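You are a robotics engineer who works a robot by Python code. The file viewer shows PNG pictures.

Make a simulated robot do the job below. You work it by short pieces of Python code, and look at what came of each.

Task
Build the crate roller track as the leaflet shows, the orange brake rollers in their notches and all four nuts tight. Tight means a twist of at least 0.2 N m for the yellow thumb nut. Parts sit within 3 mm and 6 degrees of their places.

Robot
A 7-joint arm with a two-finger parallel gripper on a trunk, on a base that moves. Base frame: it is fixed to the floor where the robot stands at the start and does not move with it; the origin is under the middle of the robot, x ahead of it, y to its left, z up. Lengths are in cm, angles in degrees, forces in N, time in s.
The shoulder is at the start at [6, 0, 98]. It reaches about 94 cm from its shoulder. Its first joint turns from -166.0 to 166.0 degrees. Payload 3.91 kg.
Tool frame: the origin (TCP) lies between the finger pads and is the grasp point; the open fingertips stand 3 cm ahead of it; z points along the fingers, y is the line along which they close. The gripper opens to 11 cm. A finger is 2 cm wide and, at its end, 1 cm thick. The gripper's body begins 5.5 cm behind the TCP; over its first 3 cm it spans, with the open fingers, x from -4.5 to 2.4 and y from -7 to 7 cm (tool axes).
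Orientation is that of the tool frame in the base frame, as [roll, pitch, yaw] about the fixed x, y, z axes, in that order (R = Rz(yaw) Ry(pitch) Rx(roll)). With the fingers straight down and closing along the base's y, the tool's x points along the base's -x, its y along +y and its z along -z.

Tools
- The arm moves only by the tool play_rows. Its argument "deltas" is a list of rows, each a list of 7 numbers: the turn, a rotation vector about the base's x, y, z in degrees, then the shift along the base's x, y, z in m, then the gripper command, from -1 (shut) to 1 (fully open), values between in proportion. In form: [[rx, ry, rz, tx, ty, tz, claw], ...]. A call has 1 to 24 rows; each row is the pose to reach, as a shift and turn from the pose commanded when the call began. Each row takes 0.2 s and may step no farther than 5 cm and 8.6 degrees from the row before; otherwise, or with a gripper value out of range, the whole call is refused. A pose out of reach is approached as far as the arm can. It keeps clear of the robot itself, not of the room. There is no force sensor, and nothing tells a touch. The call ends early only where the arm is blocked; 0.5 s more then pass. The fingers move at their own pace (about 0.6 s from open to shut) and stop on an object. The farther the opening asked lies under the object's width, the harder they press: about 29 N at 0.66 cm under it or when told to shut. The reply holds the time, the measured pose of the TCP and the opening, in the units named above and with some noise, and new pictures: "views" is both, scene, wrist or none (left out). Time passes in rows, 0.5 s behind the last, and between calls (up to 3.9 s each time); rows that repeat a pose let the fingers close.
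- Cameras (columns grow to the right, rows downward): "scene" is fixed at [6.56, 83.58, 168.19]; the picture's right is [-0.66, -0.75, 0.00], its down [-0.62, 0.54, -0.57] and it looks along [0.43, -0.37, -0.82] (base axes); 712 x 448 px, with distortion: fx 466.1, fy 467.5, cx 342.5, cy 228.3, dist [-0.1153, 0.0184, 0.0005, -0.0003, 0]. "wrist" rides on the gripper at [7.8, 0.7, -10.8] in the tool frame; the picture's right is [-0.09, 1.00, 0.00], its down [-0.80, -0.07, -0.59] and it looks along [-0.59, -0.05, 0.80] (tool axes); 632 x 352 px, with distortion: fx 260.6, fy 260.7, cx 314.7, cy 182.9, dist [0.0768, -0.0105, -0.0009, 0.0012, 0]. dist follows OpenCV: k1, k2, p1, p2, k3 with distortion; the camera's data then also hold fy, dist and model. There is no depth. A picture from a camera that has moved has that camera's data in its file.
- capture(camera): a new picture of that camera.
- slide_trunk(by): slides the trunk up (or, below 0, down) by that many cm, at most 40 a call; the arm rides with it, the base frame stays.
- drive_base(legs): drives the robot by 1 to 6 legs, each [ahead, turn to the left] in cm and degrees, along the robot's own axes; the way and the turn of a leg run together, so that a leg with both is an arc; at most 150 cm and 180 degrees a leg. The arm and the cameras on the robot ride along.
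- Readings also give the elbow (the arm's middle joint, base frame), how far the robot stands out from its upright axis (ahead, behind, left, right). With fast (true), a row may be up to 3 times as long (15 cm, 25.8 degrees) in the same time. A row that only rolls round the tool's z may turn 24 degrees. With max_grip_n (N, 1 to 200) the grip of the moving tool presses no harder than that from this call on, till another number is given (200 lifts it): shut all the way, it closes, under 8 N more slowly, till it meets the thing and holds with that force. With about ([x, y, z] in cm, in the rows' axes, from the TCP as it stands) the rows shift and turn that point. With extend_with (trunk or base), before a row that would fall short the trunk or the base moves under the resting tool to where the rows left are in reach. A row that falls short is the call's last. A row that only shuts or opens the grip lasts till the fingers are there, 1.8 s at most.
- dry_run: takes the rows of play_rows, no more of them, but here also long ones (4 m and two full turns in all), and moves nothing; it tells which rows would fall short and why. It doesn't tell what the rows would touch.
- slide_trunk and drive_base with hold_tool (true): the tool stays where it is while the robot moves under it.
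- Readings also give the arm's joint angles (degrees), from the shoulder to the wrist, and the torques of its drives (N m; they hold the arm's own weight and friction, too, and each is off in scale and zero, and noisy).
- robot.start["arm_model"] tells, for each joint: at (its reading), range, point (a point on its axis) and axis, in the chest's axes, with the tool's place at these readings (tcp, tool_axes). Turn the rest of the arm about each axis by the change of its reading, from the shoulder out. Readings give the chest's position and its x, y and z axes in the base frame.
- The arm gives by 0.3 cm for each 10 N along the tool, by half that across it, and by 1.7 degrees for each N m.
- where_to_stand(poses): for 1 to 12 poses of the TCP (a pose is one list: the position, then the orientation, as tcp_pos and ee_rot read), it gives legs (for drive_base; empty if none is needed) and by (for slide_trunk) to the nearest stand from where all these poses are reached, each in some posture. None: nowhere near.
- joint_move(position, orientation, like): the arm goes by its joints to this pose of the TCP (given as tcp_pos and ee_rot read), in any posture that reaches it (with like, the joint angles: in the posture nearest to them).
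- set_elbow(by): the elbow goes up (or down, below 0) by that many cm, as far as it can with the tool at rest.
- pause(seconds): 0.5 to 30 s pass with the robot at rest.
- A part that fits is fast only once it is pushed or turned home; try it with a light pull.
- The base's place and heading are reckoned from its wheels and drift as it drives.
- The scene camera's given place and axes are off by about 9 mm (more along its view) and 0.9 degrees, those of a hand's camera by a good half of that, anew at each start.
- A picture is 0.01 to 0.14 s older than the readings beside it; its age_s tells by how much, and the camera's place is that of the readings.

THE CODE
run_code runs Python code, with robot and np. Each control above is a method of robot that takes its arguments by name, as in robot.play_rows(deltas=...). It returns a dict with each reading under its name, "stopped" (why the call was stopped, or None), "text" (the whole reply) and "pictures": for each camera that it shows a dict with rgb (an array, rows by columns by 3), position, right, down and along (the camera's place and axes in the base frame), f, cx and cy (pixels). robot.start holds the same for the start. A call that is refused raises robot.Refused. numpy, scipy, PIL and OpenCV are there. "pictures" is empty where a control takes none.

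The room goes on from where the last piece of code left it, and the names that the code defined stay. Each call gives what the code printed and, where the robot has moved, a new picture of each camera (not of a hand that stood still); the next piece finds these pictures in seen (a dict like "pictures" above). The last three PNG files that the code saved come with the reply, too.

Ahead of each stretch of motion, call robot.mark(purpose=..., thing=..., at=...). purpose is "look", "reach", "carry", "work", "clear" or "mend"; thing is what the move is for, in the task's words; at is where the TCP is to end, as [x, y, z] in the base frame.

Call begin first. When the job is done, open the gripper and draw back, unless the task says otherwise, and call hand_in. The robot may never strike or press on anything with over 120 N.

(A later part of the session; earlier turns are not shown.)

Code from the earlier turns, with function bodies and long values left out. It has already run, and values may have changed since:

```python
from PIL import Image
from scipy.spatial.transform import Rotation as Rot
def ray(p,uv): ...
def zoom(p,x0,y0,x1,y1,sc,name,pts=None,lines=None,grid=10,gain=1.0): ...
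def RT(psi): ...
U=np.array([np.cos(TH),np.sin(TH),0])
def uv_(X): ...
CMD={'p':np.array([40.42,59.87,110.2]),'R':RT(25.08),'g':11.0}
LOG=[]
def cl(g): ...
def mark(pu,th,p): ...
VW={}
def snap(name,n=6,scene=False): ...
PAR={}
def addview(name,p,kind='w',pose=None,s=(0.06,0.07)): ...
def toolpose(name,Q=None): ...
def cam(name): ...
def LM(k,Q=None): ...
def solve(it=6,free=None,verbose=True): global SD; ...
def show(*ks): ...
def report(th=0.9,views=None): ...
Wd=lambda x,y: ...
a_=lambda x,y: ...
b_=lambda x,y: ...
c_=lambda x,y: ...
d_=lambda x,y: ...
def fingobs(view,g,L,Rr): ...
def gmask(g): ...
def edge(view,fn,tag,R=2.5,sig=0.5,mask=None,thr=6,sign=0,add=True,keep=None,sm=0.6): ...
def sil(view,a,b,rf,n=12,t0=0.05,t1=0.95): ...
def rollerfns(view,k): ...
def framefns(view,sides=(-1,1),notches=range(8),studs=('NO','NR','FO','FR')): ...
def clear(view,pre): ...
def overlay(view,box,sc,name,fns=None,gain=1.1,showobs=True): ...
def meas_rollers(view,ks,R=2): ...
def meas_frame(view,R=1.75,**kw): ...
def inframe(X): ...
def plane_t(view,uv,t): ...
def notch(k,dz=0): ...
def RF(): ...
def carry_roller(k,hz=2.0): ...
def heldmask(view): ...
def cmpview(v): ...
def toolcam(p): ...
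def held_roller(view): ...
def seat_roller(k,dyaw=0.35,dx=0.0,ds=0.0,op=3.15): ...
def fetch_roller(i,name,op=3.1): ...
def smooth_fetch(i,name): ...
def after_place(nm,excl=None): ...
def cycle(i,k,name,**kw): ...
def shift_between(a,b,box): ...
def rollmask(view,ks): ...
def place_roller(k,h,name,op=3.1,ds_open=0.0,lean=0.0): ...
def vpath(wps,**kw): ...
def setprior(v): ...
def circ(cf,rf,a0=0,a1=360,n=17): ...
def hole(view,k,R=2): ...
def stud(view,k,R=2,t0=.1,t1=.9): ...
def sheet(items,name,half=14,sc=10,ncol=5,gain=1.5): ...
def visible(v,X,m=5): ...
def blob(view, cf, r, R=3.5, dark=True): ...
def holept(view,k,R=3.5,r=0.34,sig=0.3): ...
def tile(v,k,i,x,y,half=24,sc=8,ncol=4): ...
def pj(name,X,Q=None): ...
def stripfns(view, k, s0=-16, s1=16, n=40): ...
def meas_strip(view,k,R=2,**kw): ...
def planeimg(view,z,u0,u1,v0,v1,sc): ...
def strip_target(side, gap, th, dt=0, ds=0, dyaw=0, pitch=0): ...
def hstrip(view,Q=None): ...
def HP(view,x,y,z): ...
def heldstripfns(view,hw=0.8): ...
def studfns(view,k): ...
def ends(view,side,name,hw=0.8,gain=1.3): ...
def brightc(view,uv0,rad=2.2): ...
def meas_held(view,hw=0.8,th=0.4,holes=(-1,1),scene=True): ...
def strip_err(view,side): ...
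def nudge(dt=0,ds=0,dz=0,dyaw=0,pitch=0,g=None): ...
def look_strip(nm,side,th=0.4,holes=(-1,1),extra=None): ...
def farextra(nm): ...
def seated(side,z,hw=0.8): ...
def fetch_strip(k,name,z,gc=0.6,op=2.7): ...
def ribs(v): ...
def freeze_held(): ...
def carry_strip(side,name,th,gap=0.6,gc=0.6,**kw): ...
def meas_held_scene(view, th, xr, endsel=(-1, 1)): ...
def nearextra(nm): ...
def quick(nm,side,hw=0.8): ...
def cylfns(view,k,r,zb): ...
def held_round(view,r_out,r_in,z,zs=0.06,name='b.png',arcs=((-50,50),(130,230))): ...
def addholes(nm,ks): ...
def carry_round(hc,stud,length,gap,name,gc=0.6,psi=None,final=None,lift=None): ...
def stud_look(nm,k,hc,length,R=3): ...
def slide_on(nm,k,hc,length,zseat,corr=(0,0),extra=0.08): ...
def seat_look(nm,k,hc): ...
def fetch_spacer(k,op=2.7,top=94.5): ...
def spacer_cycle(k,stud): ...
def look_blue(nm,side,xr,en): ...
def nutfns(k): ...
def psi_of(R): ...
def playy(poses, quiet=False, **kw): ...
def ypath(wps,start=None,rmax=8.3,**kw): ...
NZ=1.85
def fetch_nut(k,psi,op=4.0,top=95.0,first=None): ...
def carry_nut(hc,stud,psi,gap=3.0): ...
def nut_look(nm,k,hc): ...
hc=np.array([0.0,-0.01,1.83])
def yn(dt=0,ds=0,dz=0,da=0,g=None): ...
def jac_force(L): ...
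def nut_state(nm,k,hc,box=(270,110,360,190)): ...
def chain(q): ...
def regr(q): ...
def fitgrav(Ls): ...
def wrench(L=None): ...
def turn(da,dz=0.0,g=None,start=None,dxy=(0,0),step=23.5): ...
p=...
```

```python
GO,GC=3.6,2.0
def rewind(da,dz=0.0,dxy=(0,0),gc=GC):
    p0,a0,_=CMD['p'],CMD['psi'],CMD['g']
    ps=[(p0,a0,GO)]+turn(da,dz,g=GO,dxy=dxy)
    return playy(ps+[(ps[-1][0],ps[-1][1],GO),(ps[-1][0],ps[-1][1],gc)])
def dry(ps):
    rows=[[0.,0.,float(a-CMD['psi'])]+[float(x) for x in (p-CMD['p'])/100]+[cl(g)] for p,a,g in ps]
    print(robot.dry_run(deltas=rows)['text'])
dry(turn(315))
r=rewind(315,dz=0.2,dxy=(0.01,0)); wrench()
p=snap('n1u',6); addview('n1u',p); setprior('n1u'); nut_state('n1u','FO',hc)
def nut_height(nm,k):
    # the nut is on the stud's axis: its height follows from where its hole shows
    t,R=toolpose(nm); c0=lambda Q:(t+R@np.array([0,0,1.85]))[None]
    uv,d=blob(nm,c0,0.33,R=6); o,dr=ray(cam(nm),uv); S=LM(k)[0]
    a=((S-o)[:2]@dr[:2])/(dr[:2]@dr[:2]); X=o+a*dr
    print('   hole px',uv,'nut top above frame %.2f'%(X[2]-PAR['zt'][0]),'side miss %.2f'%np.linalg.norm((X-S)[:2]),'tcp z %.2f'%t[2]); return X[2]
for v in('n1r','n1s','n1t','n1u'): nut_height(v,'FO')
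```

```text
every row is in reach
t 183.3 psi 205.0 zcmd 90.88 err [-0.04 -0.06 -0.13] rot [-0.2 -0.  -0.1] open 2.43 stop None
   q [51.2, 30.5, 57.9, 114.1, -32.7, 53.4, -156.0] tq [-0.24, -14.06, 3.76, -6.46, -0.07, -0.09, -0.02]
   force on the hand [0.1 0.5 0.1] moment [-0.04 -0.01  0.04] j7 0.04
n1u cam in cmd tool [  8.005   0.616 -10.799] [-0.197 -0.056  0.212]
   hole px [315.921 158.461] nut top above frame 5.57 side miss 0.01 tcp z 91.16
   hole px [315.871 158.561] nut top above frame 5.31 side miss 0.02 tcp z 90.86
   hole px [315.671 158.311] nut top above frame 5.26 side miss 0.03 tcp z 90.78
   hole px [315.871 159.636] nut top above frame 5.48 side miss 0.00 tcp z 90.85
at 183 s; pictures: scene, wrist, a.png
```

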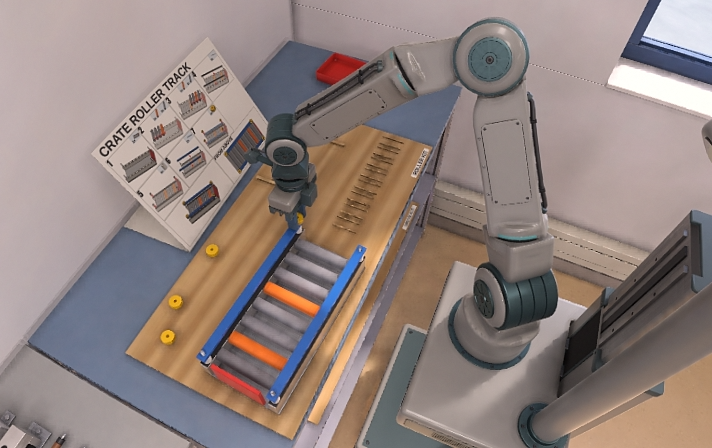

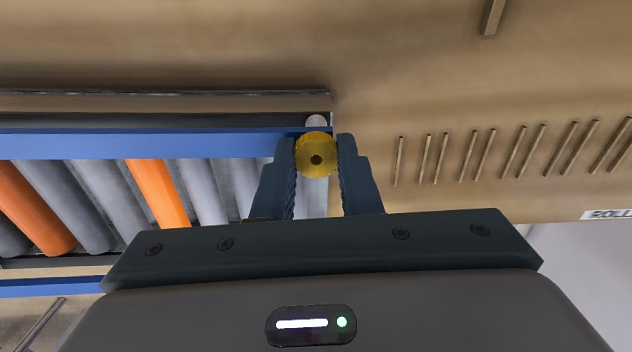

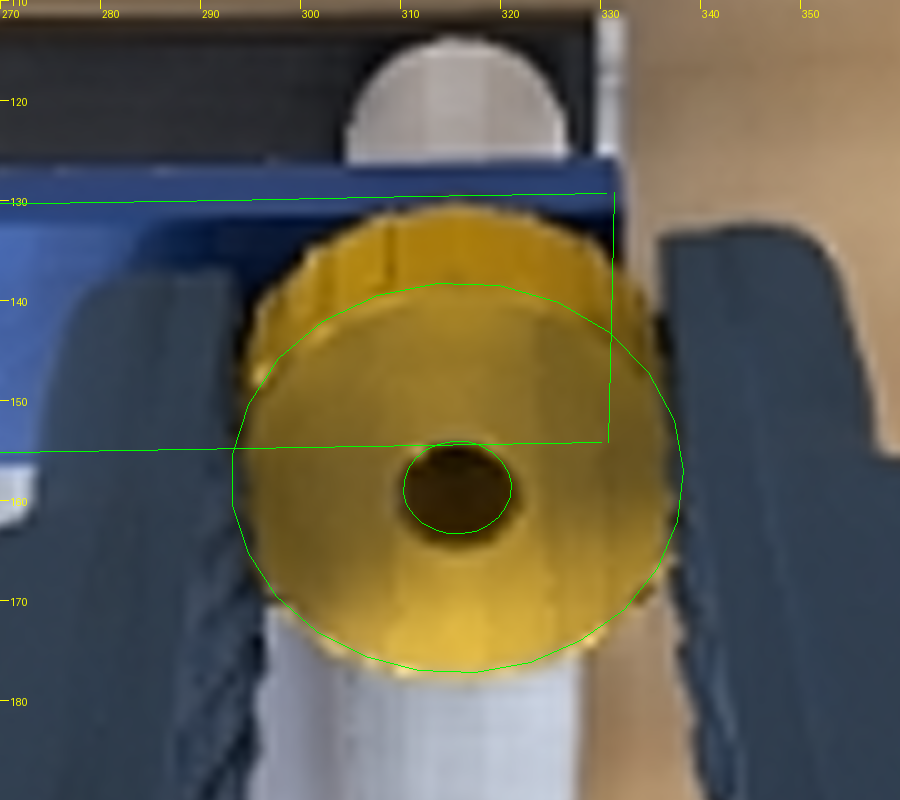

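```python
def gapmeas(nm,k):
    # pixel distance from the nut's hole to the spacer's foot, along the picture's vertical
    t,R=toolpose(nm); uv,d=blob(nm,lambda Q:(t+R@np.array([0,0,1.85]))[None],0.33,R=6)
    a=np.degrees(np.arctan2(R[1,0],R[0,0])); f=circ(lambda Q:LM(k,Q)+[0,0,0.4],lambda Q:0.8,a-35,a+35,9)
    o=edge(nm,f,'x',R=3,mask=np.zeros((352,632),np.uint8),add=False); dy=np.median(o['uv'][:,1]-pj(nm,o['fn'](PAR))[:,1])
    zs=np.linspace(4.5,6,31); ys=pj(nm,LM(k)+np.c_[0*zs,0*zs,zs])[:,1]+dy*1.2
    z=np.interp(uv[1],ys,zs); print('   %s nut top above frame %.2f (dy %.2f)'%(nm,z,dy)); return z
for v in('n1q','n1r','n1s','n1t','n1u'): gapmeas(v,'FO')
r=playy(turn(-355,-0.12)); wrench()
p=snap('n1v',6); addview('n1v',p); setprior('n1v'); nut_state('n1v','FO',hc); gapmeas('n1v','FO')
```

```text
n1q nut top above frame 6.00 (dy -0.11)
   n1r nut top above frame 5.63 (dy -0.28)
   n1s nut top above frame 5.45 (dy -0.93)
   n1t nut top above frame 5.27 (dy 0.08)
   n1u nut top above frame 5.37 (dy 0.92)
t 186.8 psi -150.0 zcmd 90.76 err [-0.02 -0.05 -0.03] rot [-0.09 -0.11 -0.2 ] open 2.43 stop None
   q [-9.1, 20.1, -17.5, 114.3, 8.0, 46.6, 162.4] tq [0.16, -14.85, -1.14, -6.86, -0.24, -0.22, -0.01]
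   force on the hand [ 0.1  0.4 -0.2] moment [0.15 0.03 0.04] j7 0.05
n1v cam in cmd tool [  8.018   0.583 -10.719] [-0.194  0.083  0.217]
   n1v nut top above frame 5.27 (dy 0.53)
at 187 s; pictures: scene, wrist, a.png
```

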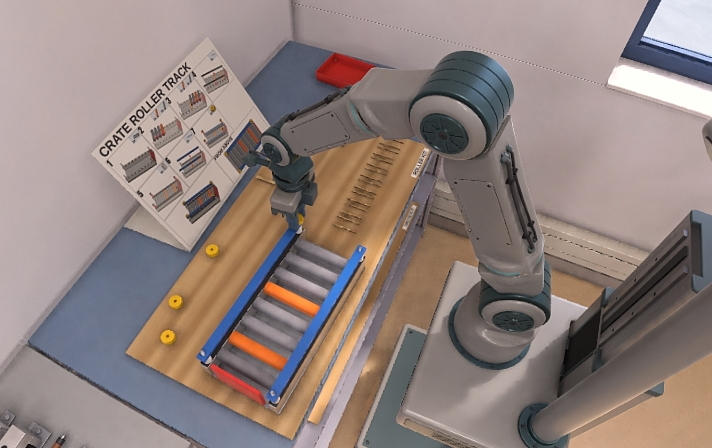

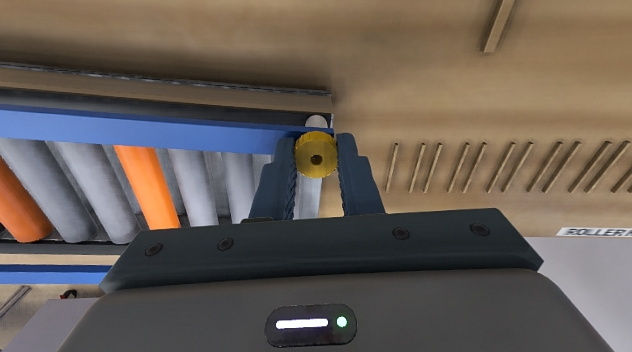

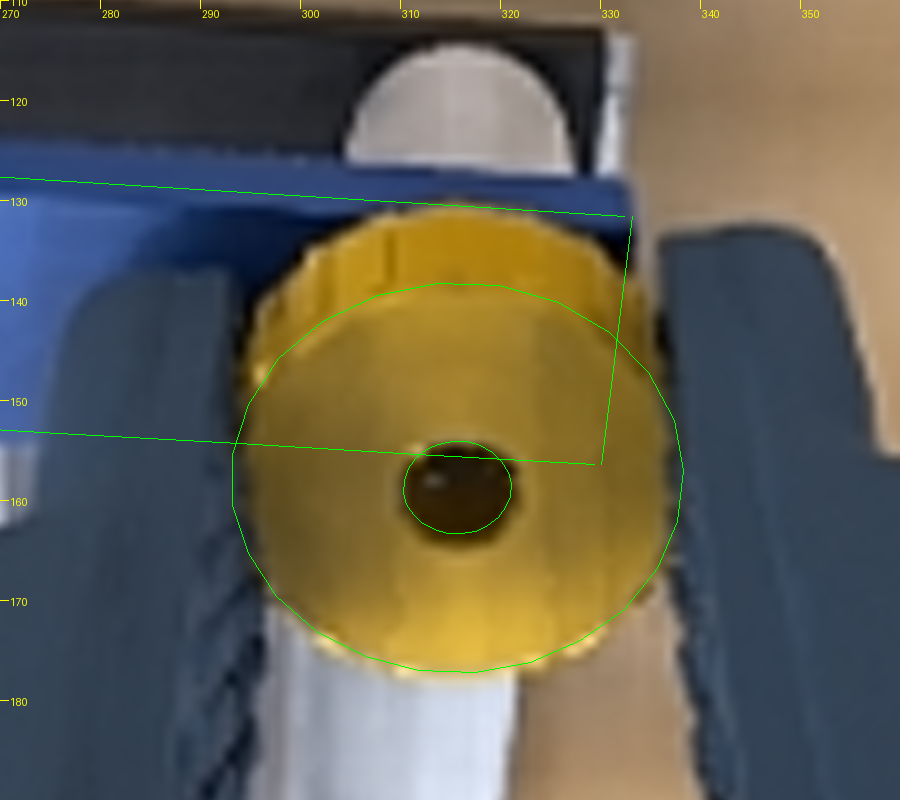

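```python
CNT=[0]
def stroke(k,da=355,dz=-0.1,pic=True,dzr=0.0,dxy=(0,0)):
    rewind(da,dz=dzr,dxy=dxy)
    playy(turn(-da,dz)); x=wrench(); CNT[0]+=1
    nm='s%d'%CNT[0]; p=snap(nm,5); addview(nm,p); setprior(nm); z=gapmeas(nm,k)
    if pic: nut_state(nm,k,hc)
    return LOG[-1]['r']['joint torques'][6]+0.055,z
for i in range(2):
    tq,z=stroke('FO')
    if abs(tq)>0.13: break
```

```text
t 192.0 psi 205.0 zcmd 90.76 err [-0.07 -0.04  0.02] rot [-0.3 -0.   0.2] open 2.47 stop None
   q [51.0, 30.5, 57.7, 114.2, -32.7, 53.3, -156.3] tq [0.0, -13.46, 4.16, -6.42, -0.09, -0.01, -0.05]
t 195.7 psi -150.0 zcmd 90.66 err [-0.   -0.05  0.02] rot [-0.11  0.09 -0.1 ] open 2.46 stop None
   q [-9.5, 20.2, -17.9, 114.2, 8.3, 46.8, 162.0] tq [0.0, -14.87, -1.68, -5.66, -0.36, 0.29, 0.01]
   force on the hand [ 2.7  0.8 -0.3] moment [0.13 0.06 0.06] j7 0.07
s1 cam in cmd tool [  8.105   0.633 -10.759] [-0.113 -0.112 -0.032]
   s1 nut top above frame 5.18 (dy 0.74)
t 200.5 psi 205.0 zcmd 90.66 err [-0.1  -0.08 -0.13] rot [-0.3  0.1  0.2] open 2.51 stop None
   q [50.7, 30.5, 57.3, 114.3, -32.7, 53.0, -156.4] tq [-0.53, -13.21, 4.1, -6.46, -0.13, 0.06, -0.05]
t 204.1 psi -150.0 zcmd 90.56 err [ 0.    0.02 -0.05] rot [ 0.01 -0.1  -0.1 ] open 2.45 stop None
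   q [-10.1, 20.4, -18.8, 114.3, 9.0, 46.6, 161.5] tq [0.72, -14.73, -2.09, -5.85, -0.37, 0.42, 0.0]
   force on the hand [ 2.9  1.5 -0.9] moment [0.01 0.02 0.06] j7 0.06
s2 cam in cmd tool [  8.045   0.656 -10.829] [0.04  0.07  0.143]
   s2 nut top above frame 5.16 (dy 0.95)
at 204 s; pictures: scene, wrist, a.png
```

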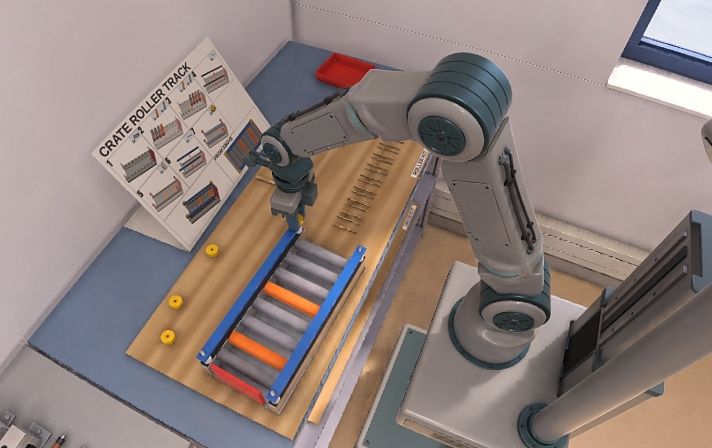

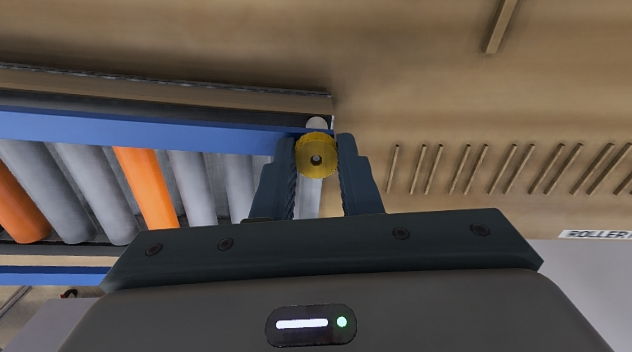

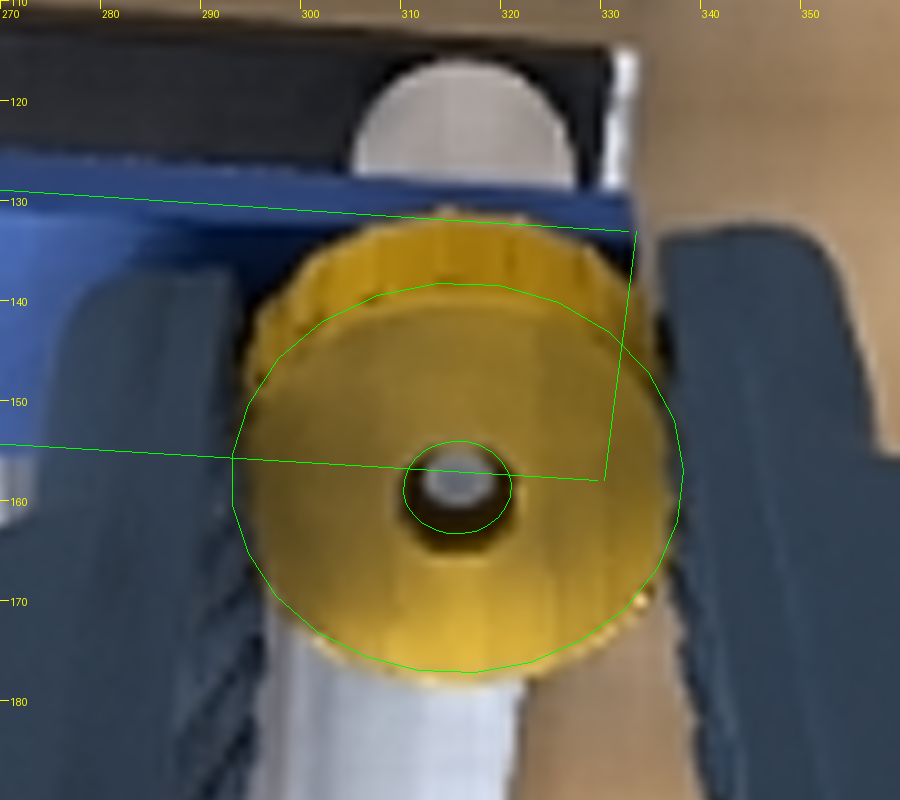

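```python
rewind(355,dz=0.04)
def twist(): return LOG[-1]['r']['joint torques'][6]+0.055
for i in range(3):
    playy(turn(-118.3,-0.033)); wrench()
    if twist()>0.15: break
nm='s3'; p=snap(nm,5); addview(nm,p); setprior(nm); nut_state(nm,'FO',hc)
```

```text
t 208.9 psi 205.0 zcmd 90.60 err [ 0.11  0.03 -0.03] rot [-0.1 -0.   0.3] open 2.53 stop None
   q [50.8, 30.5, 57.2, 114.2, -32.4, 52.8, -156.7] tq [-0.25, -13.43, 4.12, -6.49, -0.22, 0.01, -0.02]
t 210.8 psi 86.7 zcmd 90.57 err [ 0.16  0.06 -0.04] rot [-0.05 -0.09  0.1 ] open 2.46 stop None
   q [29.2, 21.6, 28.4, 114.3, -13.9, 47.2, -54.7] tq [0.47, -15.23, 0.98, -6.52, -0.08, 0.71, 0.17]
   force on the hand [ 2.9  0.9 -2.7] moment [-0.   -0.05  0.23] j7 0.23
s3 cam in cmd tool [  7.528   0.342 -10.732] [ 0.091  0.011 -0.057]
at 211 s; pictures: scene, wrist, a.png
```

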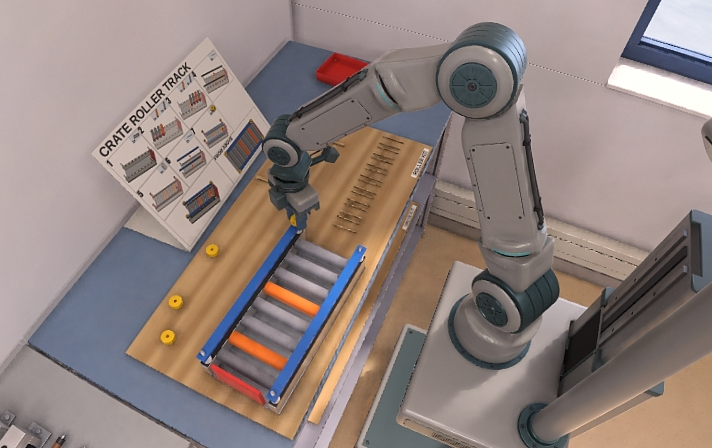

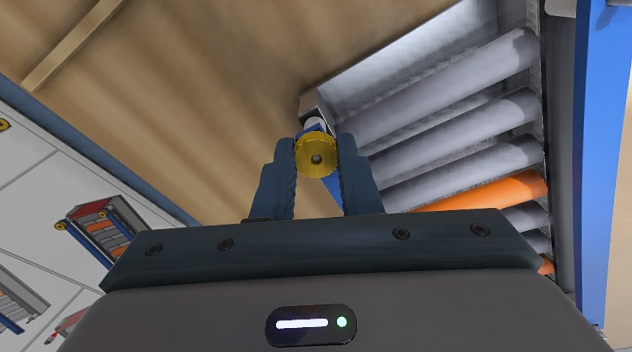

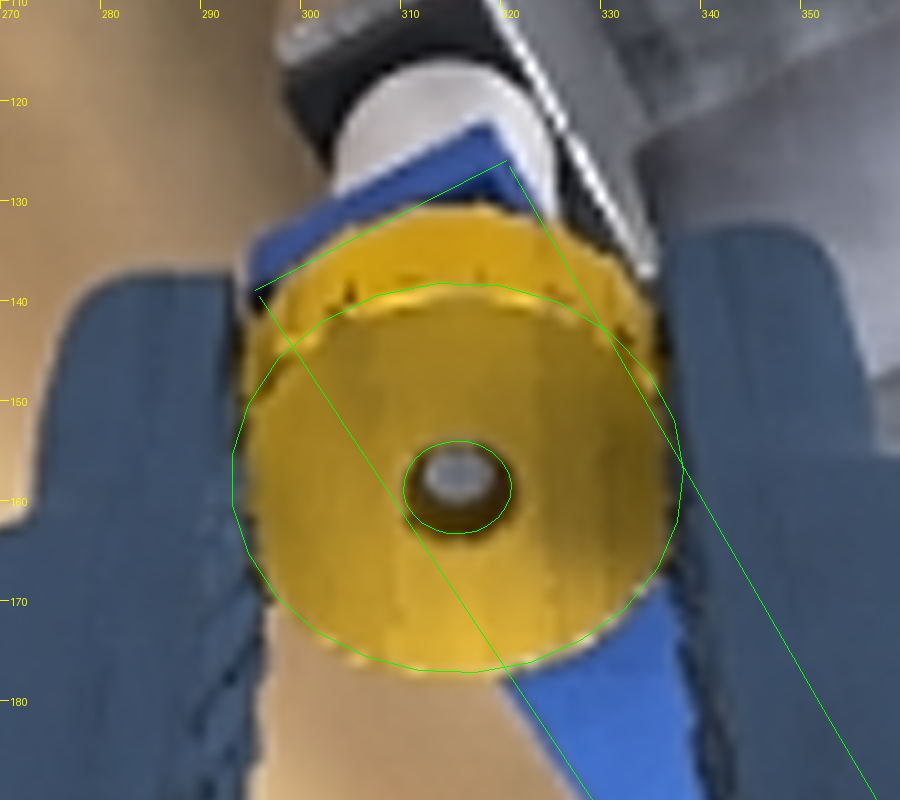

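```python
playy([yn(g=1.7)]+[yn(da=-10,g=1.7),yn(da=-20,g=1.7)]); wrench()
nm='s4'; p=snap(nm,5); addview(nm,p); setprior(nm)
M=Image.new('RGB',(1400,700))
for i,v in enumerate(('s3','s4')): M.paste(zoom(VW[v],281,120,351,190,10,None,gain=1.4),(700*i,0))
M.save('a.png')
```

```text
t 211.8 psi 66.7 zcmd 90.57 err [ 0.11  0.01 -0.05] rot [-0.15 -0.13  0.5 ] open 2.5 stop None
   q [27.2, 21.2, 25.9, 114.4, -12.6, 46.8, -36.4] tq [1.33, -14.16, 0.64, -6.02, -0.08, 0.58, 0.33]
   force on the hand [2.3 1.2 0. ] moment [ 0.03 -0.04  0.38] j7 0.39
s4 cam in cmd tool [  7.457   0.463 -10.842] [ 0.115 -0.065 -0.58 ]
at 212 s; pictures: scene, wrist, a.png
```

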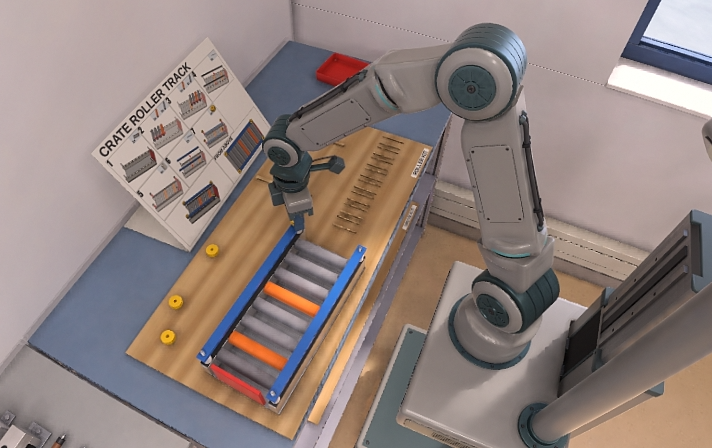

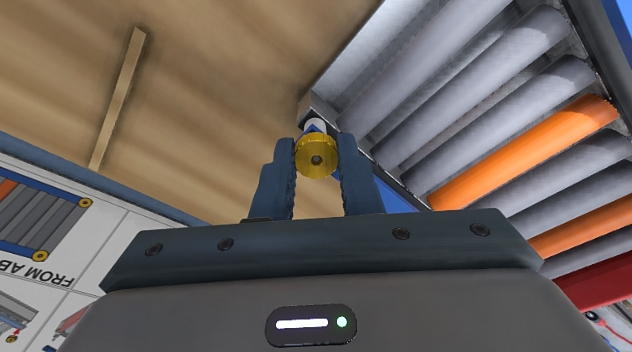

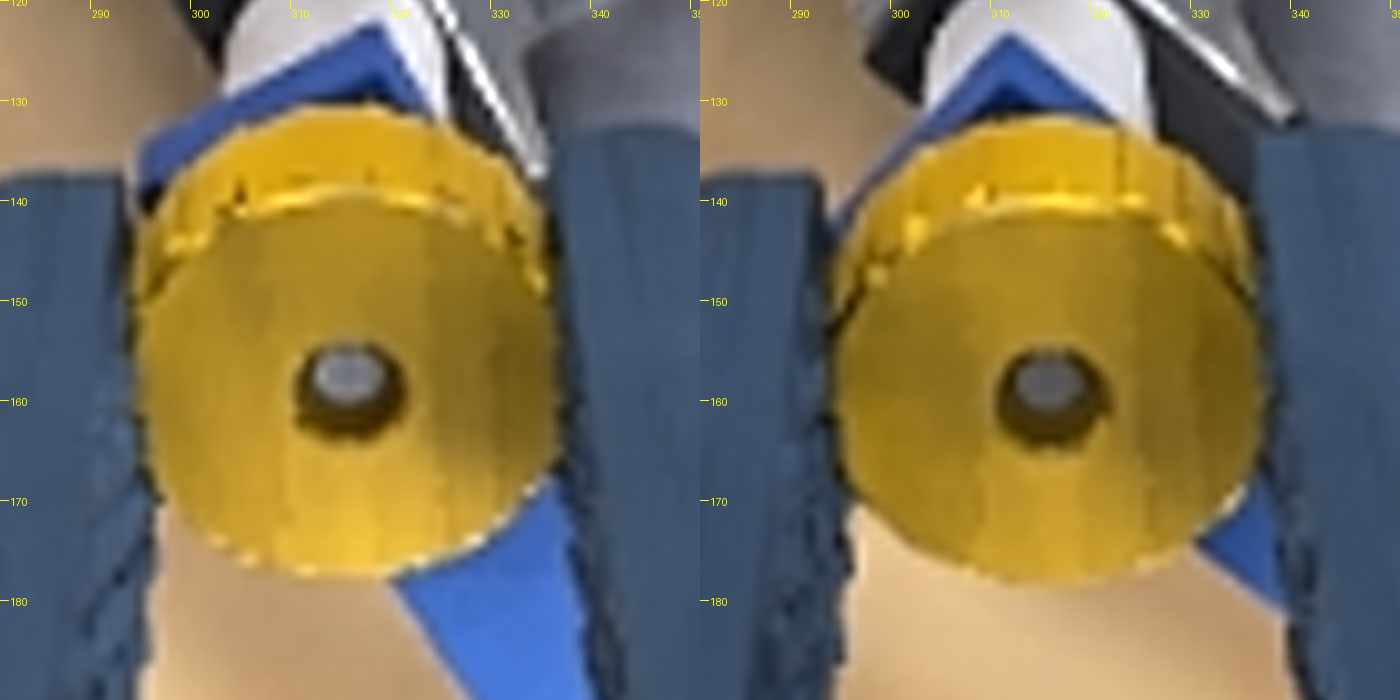

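```python
def release(op=4.0): return [(CMD['p'],CMD['psi'],op)]
def fetch_nut(k,psi,op=4.0,top=96.0):
    g=LM(k)[0]+[0,0,NZ]-0.09*U; p0=CMD['p']; a0=CMD['psi']; st=(p0,a0,op)
    mark('reach','yellow thumb nut',g)
    ps=[st]+ypath([(np.r_[p0[:2],top],a0+(psi-a0)*.15,op),(np.r_[g[:2],top-3.5],psi-(psi-a0)*.2,op),(g+[0,0,3.5],psi,op),(g,psi,op)],start=st,blend=[2.8,3.5,1]); print(len(ps))
    r=playy(ps+[(g,psi,op),(g,psi,1.8)])
    nm=k+'g'; p=snap(nm,8); addview(nm,p); setprior(nm)
    t,R=toolpose(nm); h0=R.T@(LM(k)[0]-t); print(h0)
    return held_round(nm,1.34,0.33,h0[2],arcs=((-45,45),(135,225)))
hc=fetch_nut('nut2',150)
if 2.3<LOG[-1]['r']['opening']<2.65 and np.abs(hc[:2]).max()<.2:
    r=carry_nut(hc,'NO',205); nut_look('n2p','NO',hc)
```

```text
17
t 216.5 psi 150.0 zcmd 82.13 err [-0.07 -0.02 -0.1 ] rot [ 0.2 -0.1 -0. ] open 2.55 stop None
   q [16.0, 53.4, 36.2, 79.1, -33.7, 58.2, -98.1] tq [-0.39, -22.84, 4.32, -6.98, -0.12, 0.08, -0.06]
nut2g cam in cmd tool [  7.95    0.459 -10.632] [ 0.119 -0.079 -0.008]
[-0.003 -0.061  1.787]
held [0.085 0.    1.797] [-0.007  0.029]
14
t 220.1 psi 205.0 zcmd 94.88 err [-0.01 -0.02  0.01] rot [-0.2 -0.   0.1] open 2.55 stop None
   q [104.8, 18.2, 108.2, 136.6, -22.5, 51.6, -161.3] tq [-0.16, -2.62, 2.19, -6.66, -0.03, -0.11, -0.09]
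n2p cam in cmd tool [  7.905   0.556 -10.822] [-0.186 -0.118 -0.203]
bottom - stud top (frame axes) [ 0.022 -0.004  3.01 ] stud px [315.163 125.403]
at 220 s; pictures: scene, wrist, b.png, a.png
```

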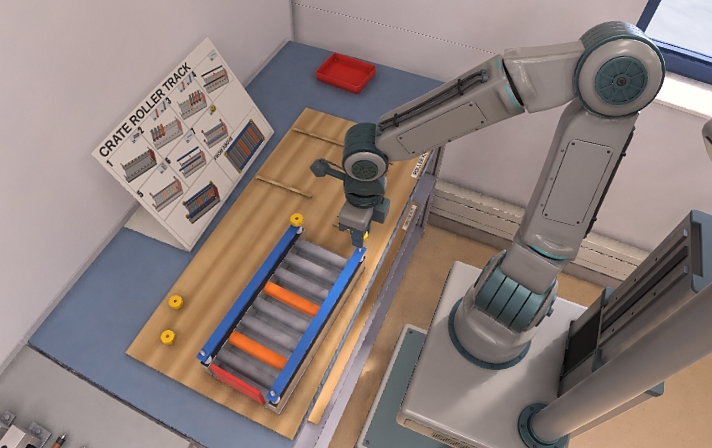

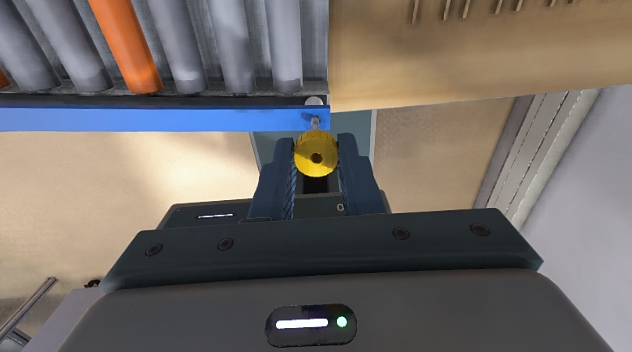

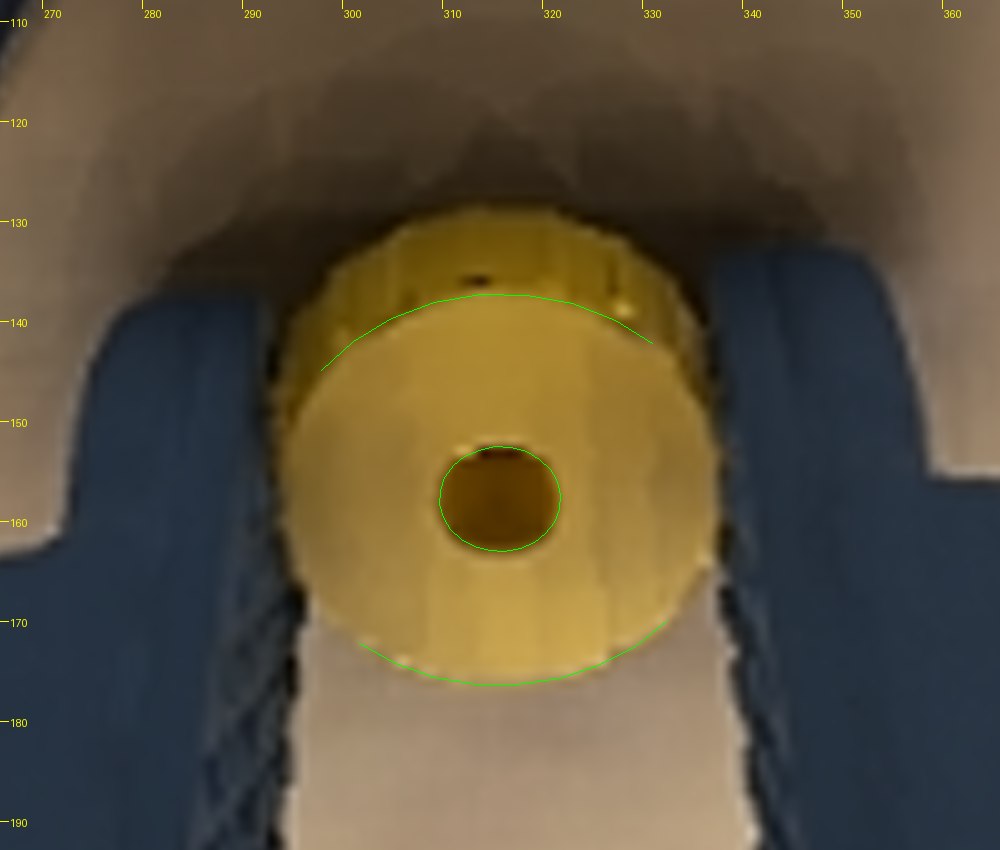

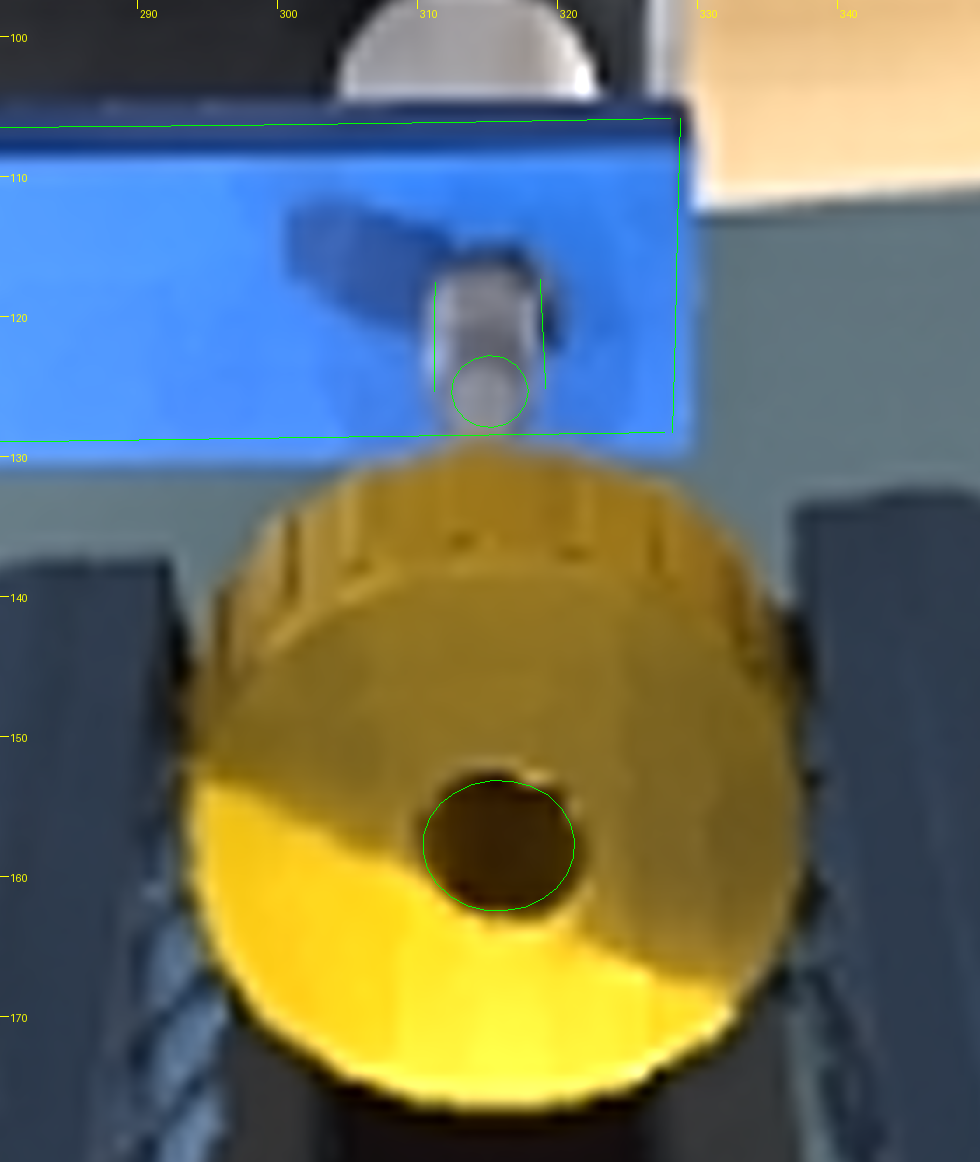

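```python
def to_thread(nm,k,hc,corr=(0,0),pre=0.16):
    t,Rt=toolpose(nm); e=inframe(t+Rt@(hc+[0,0,1.6]))-inframe(LM(k+'t')[0]); gap=e[2]; dt,ds=-e[0]+corr[0],-e[1]+corr[1]
    zs=[.9,1.9,gap-.4,gap,gap+.4,gap+.75,gap+.9+pre]
    mark('work','yellow thumb nut on its stud',CMD['p']-[0,0,gap+1.35])
    r=playy([yn(dt,ds,-z) for z in zs]); return wrench()
x=to_thread('n2p','NO',hc,corr=(0,0.0))
p=snap('n2q',5); addview('n2q',p); setprior('n2q'); nut_state('n2q','NO',hc); gapmeas('n2q','NO')
dry(turn(-355,-0.1))
```

```text
t 221.7 psi 205.0 zcmd 90.81 err [-0.08  0.02  0.28] rot [-0.3  0.1  0.3] open 2.56 stop None
   q [89.3, 23.0, 93.9, 139.8, -32.5, 46.9, -151.6] tq [0.27, -5.14, 2.98, -4.8, -0.04, -0.34, -0.06]
   force on the hand [-0.4 -0.5  5.3] moment [-0.    0.04 -0.  ] j7 -0.00
n2q cam in cmd tool [  8.135   0.658 -10.972] [-0.184 -0.044 -0.239]
   n2q nut top above frame 5.32 (dy 0.61)
every row is in reach
at 222 s; pictures: scene, wrist, a.png
```

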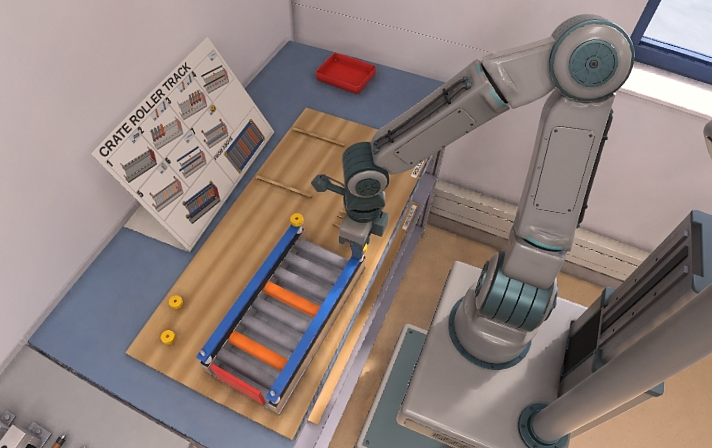

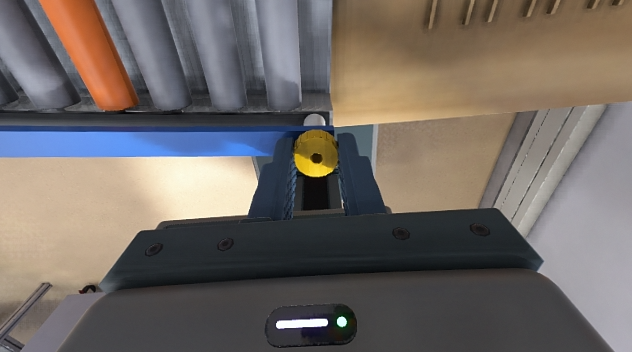

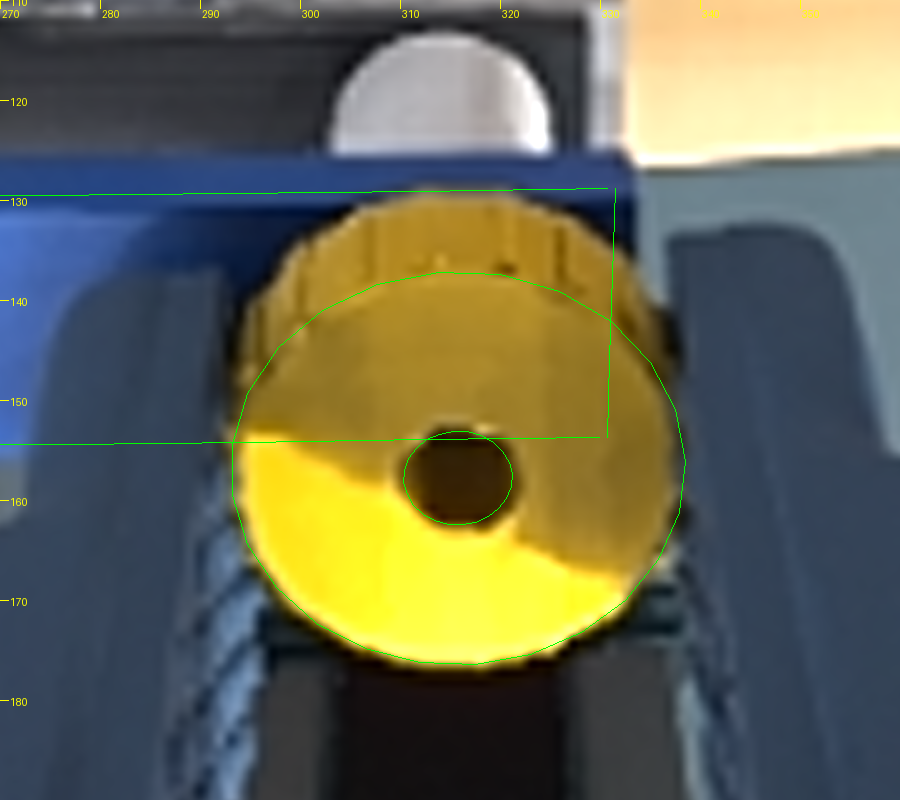

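```python
def first_turn(da,dz,hc):
    c=CMD['p']+RT(CMD['psi'])@np.array([hc[0]*.8,hc[1],0]); p0=CMD['p']
    return [(c+[0,0,p[2]-p0[2]]-RT(a)@np.array([hc[0]*.8,hc[1],0]),a,g) for p,a,g in turn(da,dz)],c
ps,AXIS=first_turn(-350,-0.07,hc)
r=playy(ps); wrench()
p=snap('n2r',5); addview('n2r',p); setprior('n2r'); nut_state('n2r','NO',hc); gapmeas('n2r','NO'); print(r['elbow'],uv_(AXIS),uv_(LM('NO')[0]))
```

```text
t 225.2 psi -145.0 zcmd 90.74 err [ 0.03 -0.04  0.18] rot [0.28 0.15 0.1 ] open 2.41 stop None
   q [53.3, 1.2, 47.2, 139.8, -1.2, 39.6, 164.9] tq [-0.24, -5.13, -0.08, -5.56, -0.09, -0.18, 0.0]
   force on the hand [-0.3  0.6  3.9] moment [ 0.01 -0.    0.05] j7 0.06
n2r cam in cmd tool [  8.218   0.686 -10.892] [ 0.197 -0.086 -0.092]
   n2r nut top above frame 5.23 (dy 1.40)
[17.93, 37.24, 136.04] [57.018 24.41  90.808] [57.056 24.405 83.688]
at 225 s; pictures: scene, wrist, a.png
```

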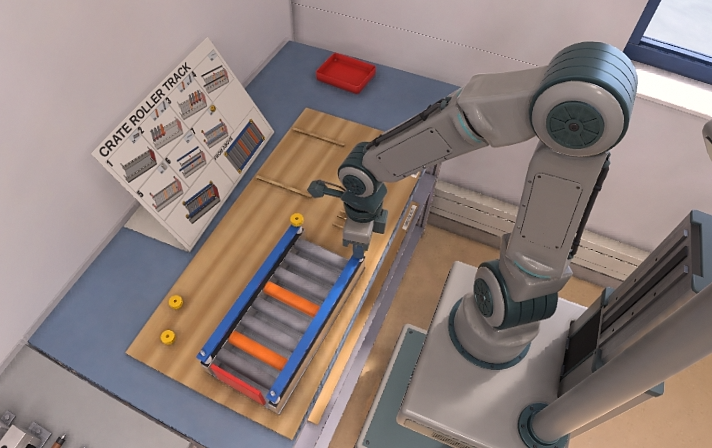

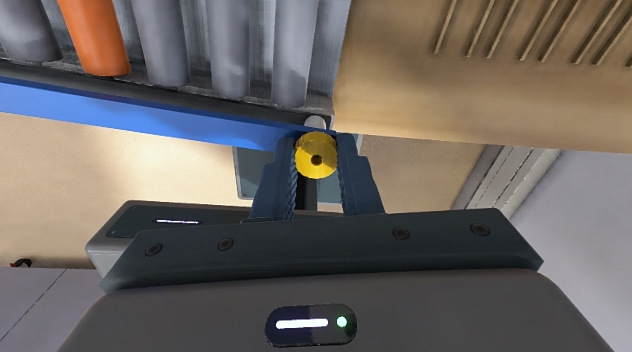

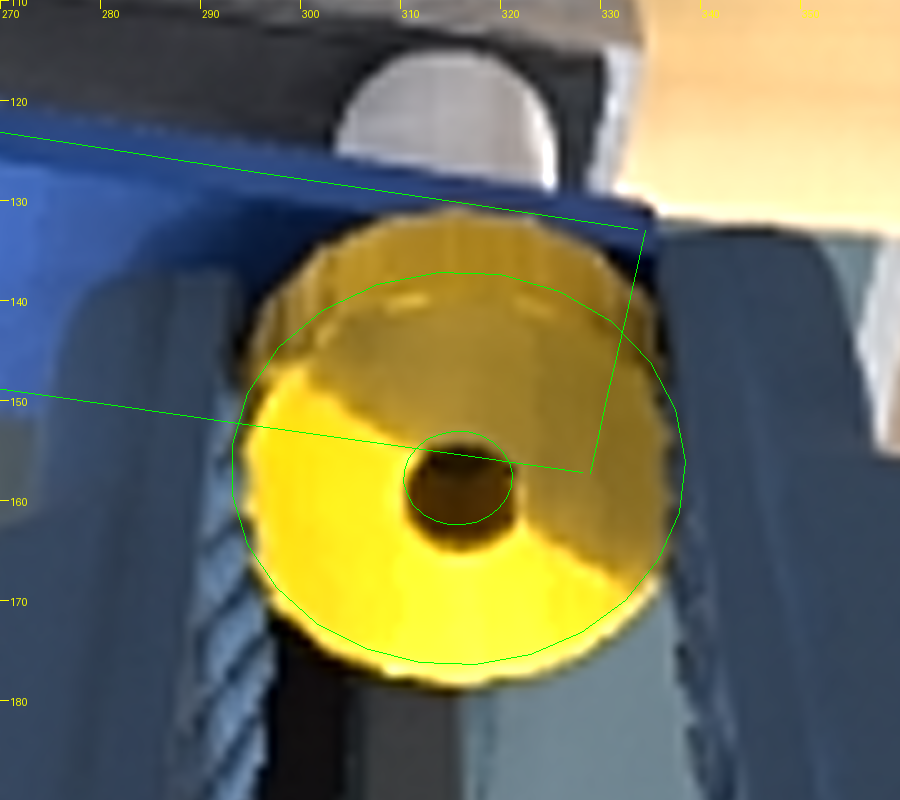

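```python
def run_down(k,n=3,da=350,dzr=0.18):
    for i in range(n):
        d=(AXIS-CMD['p'])[:2]
        rewind(da,dz=dzr if i==0 else 0,dxy=d)
        playy(turn(-da,-0.1*da/360)); wrench(); CNT[0]+=1
        nm='s%d'%CNT[0]; p=snap(nm,5); addview(nm,p); setprior(nm); gapmeas(nm,k)
        if LOG[-1]['r']['stopped'] or abs(twist())>0.14: break
    nut_state(nm,k,np.array([0,0,1.85]))
run_down('NO')
```

```text
t 230.6 psi 205.0 zcmd 90.92 err [-0.03  0.01 -0.02] rot [-0.1 -0.  -0. ] open 2.52 stop None
   q [90.1, 8.2, 87.7, 139.7, -12.8, 40.6, -172.6] tq [0.11, -2.34, 1.38, -6.34, -0.06, -0.03, -0.06]
t 234.2 psi -145.0 zcmd 90.82 err [ 0.05 -0.04 -0.01] rot [-0.08 -0.12 -0.2 ] open 2.52 stop None
   q [55.0, 1.0, 49.1, 139.9, -1.2, 39.3, 165.3] tq [-0.19, -5.44, 0.27, -6.42, -0.21, -0.12, -0.02]
   force on the hand [-0.2  0.4  0.4] moment [ 0.12 -0.03  0.03] j7 0.04
s3 cam in cmd tool [  7.977   0.723 -10.759] [-0.117  0.146  0.057]
   s3 nut top above frame 5.17 (dy 1.22)
t 239.3 psi 205.0 zcmd 90.82 err [ 0.08 -0.04 -0.03] rot [ 0.  -0.   0.1] open 2.6 stop None
   q [88.9, 8.6, 86.6, 139.7, -13.4, 40.5, -172.0] tq [0.28, -2.95, 1.39, -6.14, -0.03, -0.13, -0.08]
t 243.1 psi -145.0 zcmd 90.72 err [-0.08  0.09  0.05] rot [ 0.13 -0.18 -0.1 ] open 2.54 stop None
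   q [52.6, 1.2, 46.6, 139.9, -1.1, 39.2, 165.0] tq [0.25, -5.9, 0.17, -5.55, 0.0, 0.19, -0.11]
   force on the hand [ 1.4 -0.   0.3] moment [-0.09  0.02 -0.05] j7 -0.05
s4 cam in cmd tool [  8.13    0.696 -10.926] [0.235 0.069 0.085]
   s4 nut top above frame 5.15 (dy 1.71)
t 248.7 psi 205.0 zcmd 90.72 err [-0.08  0.09  0.04] rot [-0.1  0.1 -0.1] open 2.42 stop None
   q [87.4, 8.4, 85.0, 139.8, -13.1, 40.4, -172.2] tq [0.14, -2.17, 1.34, -6.26, 0.09, 0.07, -0.13]
t 252.5 psi -145.0 zcmd 90.63 err [-0.05 -0.08  0.14] rot [-0.05  0.29 -0.  ] open 2.55 stop None
   q [50.2, 1.6, 44.4, 139.7, -1.7, 39.4, 165.5] tq [0.71, -5.76, -0.55, -7.34, -0.41, -0.51, -0.03]
   force on the hand [-1.9  2.8  0.8] moment [-0.02 -0.05  0.03] j7 0.03
s5 cam in cmd tool [  8.137   0.738 -10.803] [ 0.14  -0.253 -0.062]
   s5 nut top above frame 5.14 (dy 1.78)
at 253 s; pictures: scene, wrist, a.png
```

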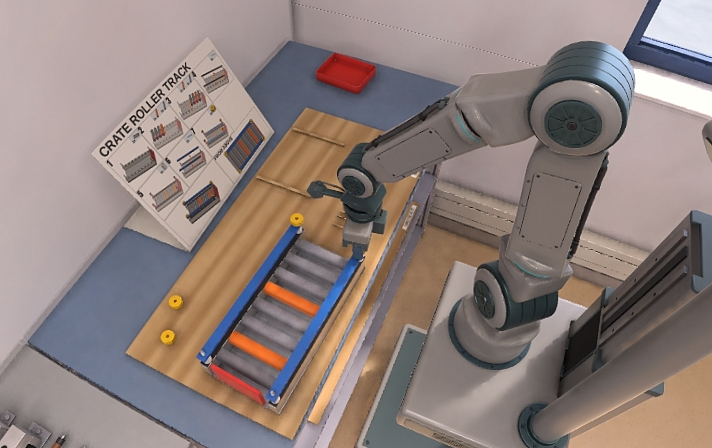

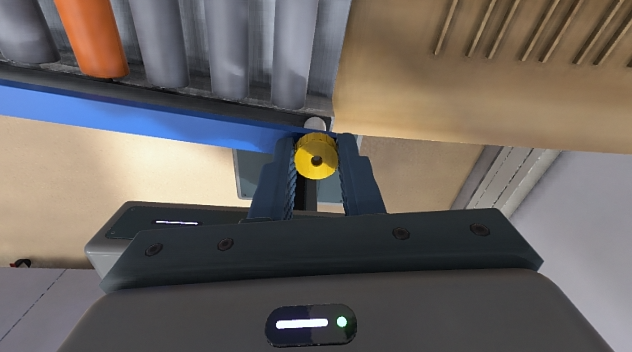

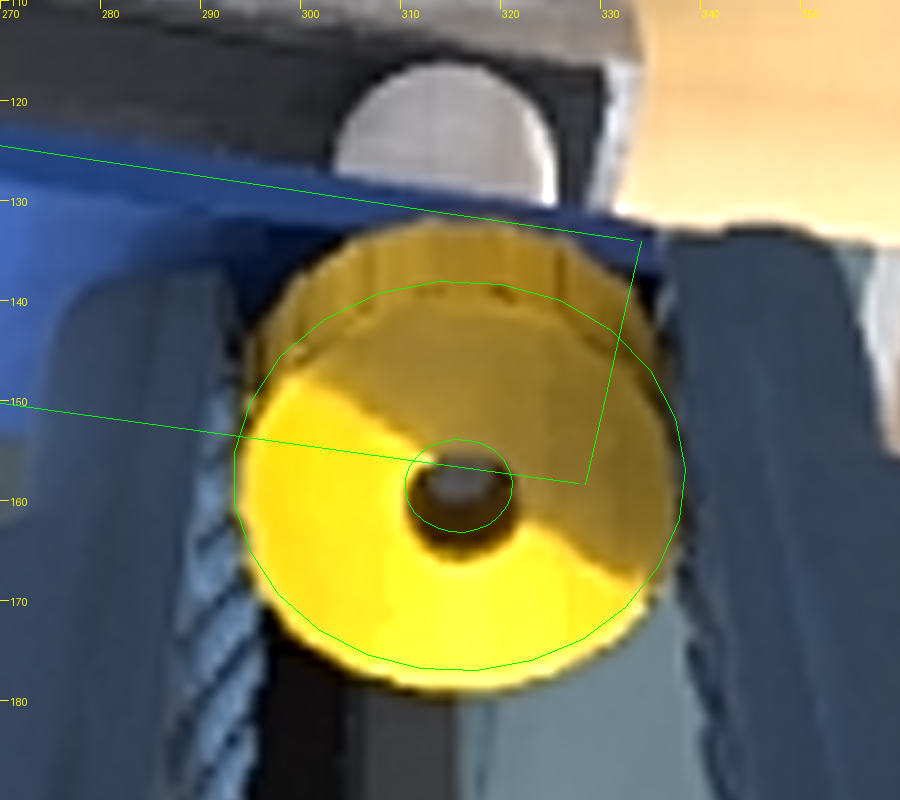

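```python
def yawerr():
    L=LOG[-1]; Rm=Rot.from_euler('xyz',L['r']['ee_rot'],degrees=True).as_matrix(); return np.degrees(Rot.from_matrix(Rm@L['R'].T).as_rotvec())[2]
def finish(k,back=280,first=125,dzr=0.03):
    rewind(back,dz=dzr,gc=1.7); left=back; step=first
    while True:
        playy(turn(-step,-0.1*step/360)); left-=step; tw=twist(); print('   TWIST %.2f  yaw give %.2f  left %d'%(tw,yawerr(),left))
        if tw>=0.34 or LOG[-1]['r']['stopped'] or left<=0: break
        step=min(left,40 if tw<0.13 else 18)
    CNT[0]+=1; nm='s%d'%CNT[0]; p=snap(nm,5); addview(nm,p); setprior(nm); nut_state(nm,k,np.array([0,0,1.85]))
finish('NO')
```

```text
t 256.5 psi 135.0 zcmd 90.66 err [-0.07 -0.13  0.14] rot [0.19 0.07 0.  ] open 2.61 stop None
   q [48.5, 1.3, 42.5, 139.8, -1.3, 39.3, -115.0] tq [-0.36, -6.44, 0.46, -6.17, -0.01, -0.26, 0.0]
t 258.3 psi 10.0 zcmd 90.62 err [-0.06 -0.09  0.12] rot [-0.22 -0.05  0.7 ] open 2.54 stop None
   q [41.6, 1.2, 35.7, 139.9, -1.5, 39.0, 9.7] tq [-0.16, -5.93, -0.12, -6.17, 0.08, 0.12, 0.31]
   TWIST 0.36  yaw give 0.70  left 155
s6 cam in cmd tool [  7.609   0.796 -10.778] [ 0.295 -0.062 -0.756]
at 258 s; pictures: scene, wrist, a.png
```

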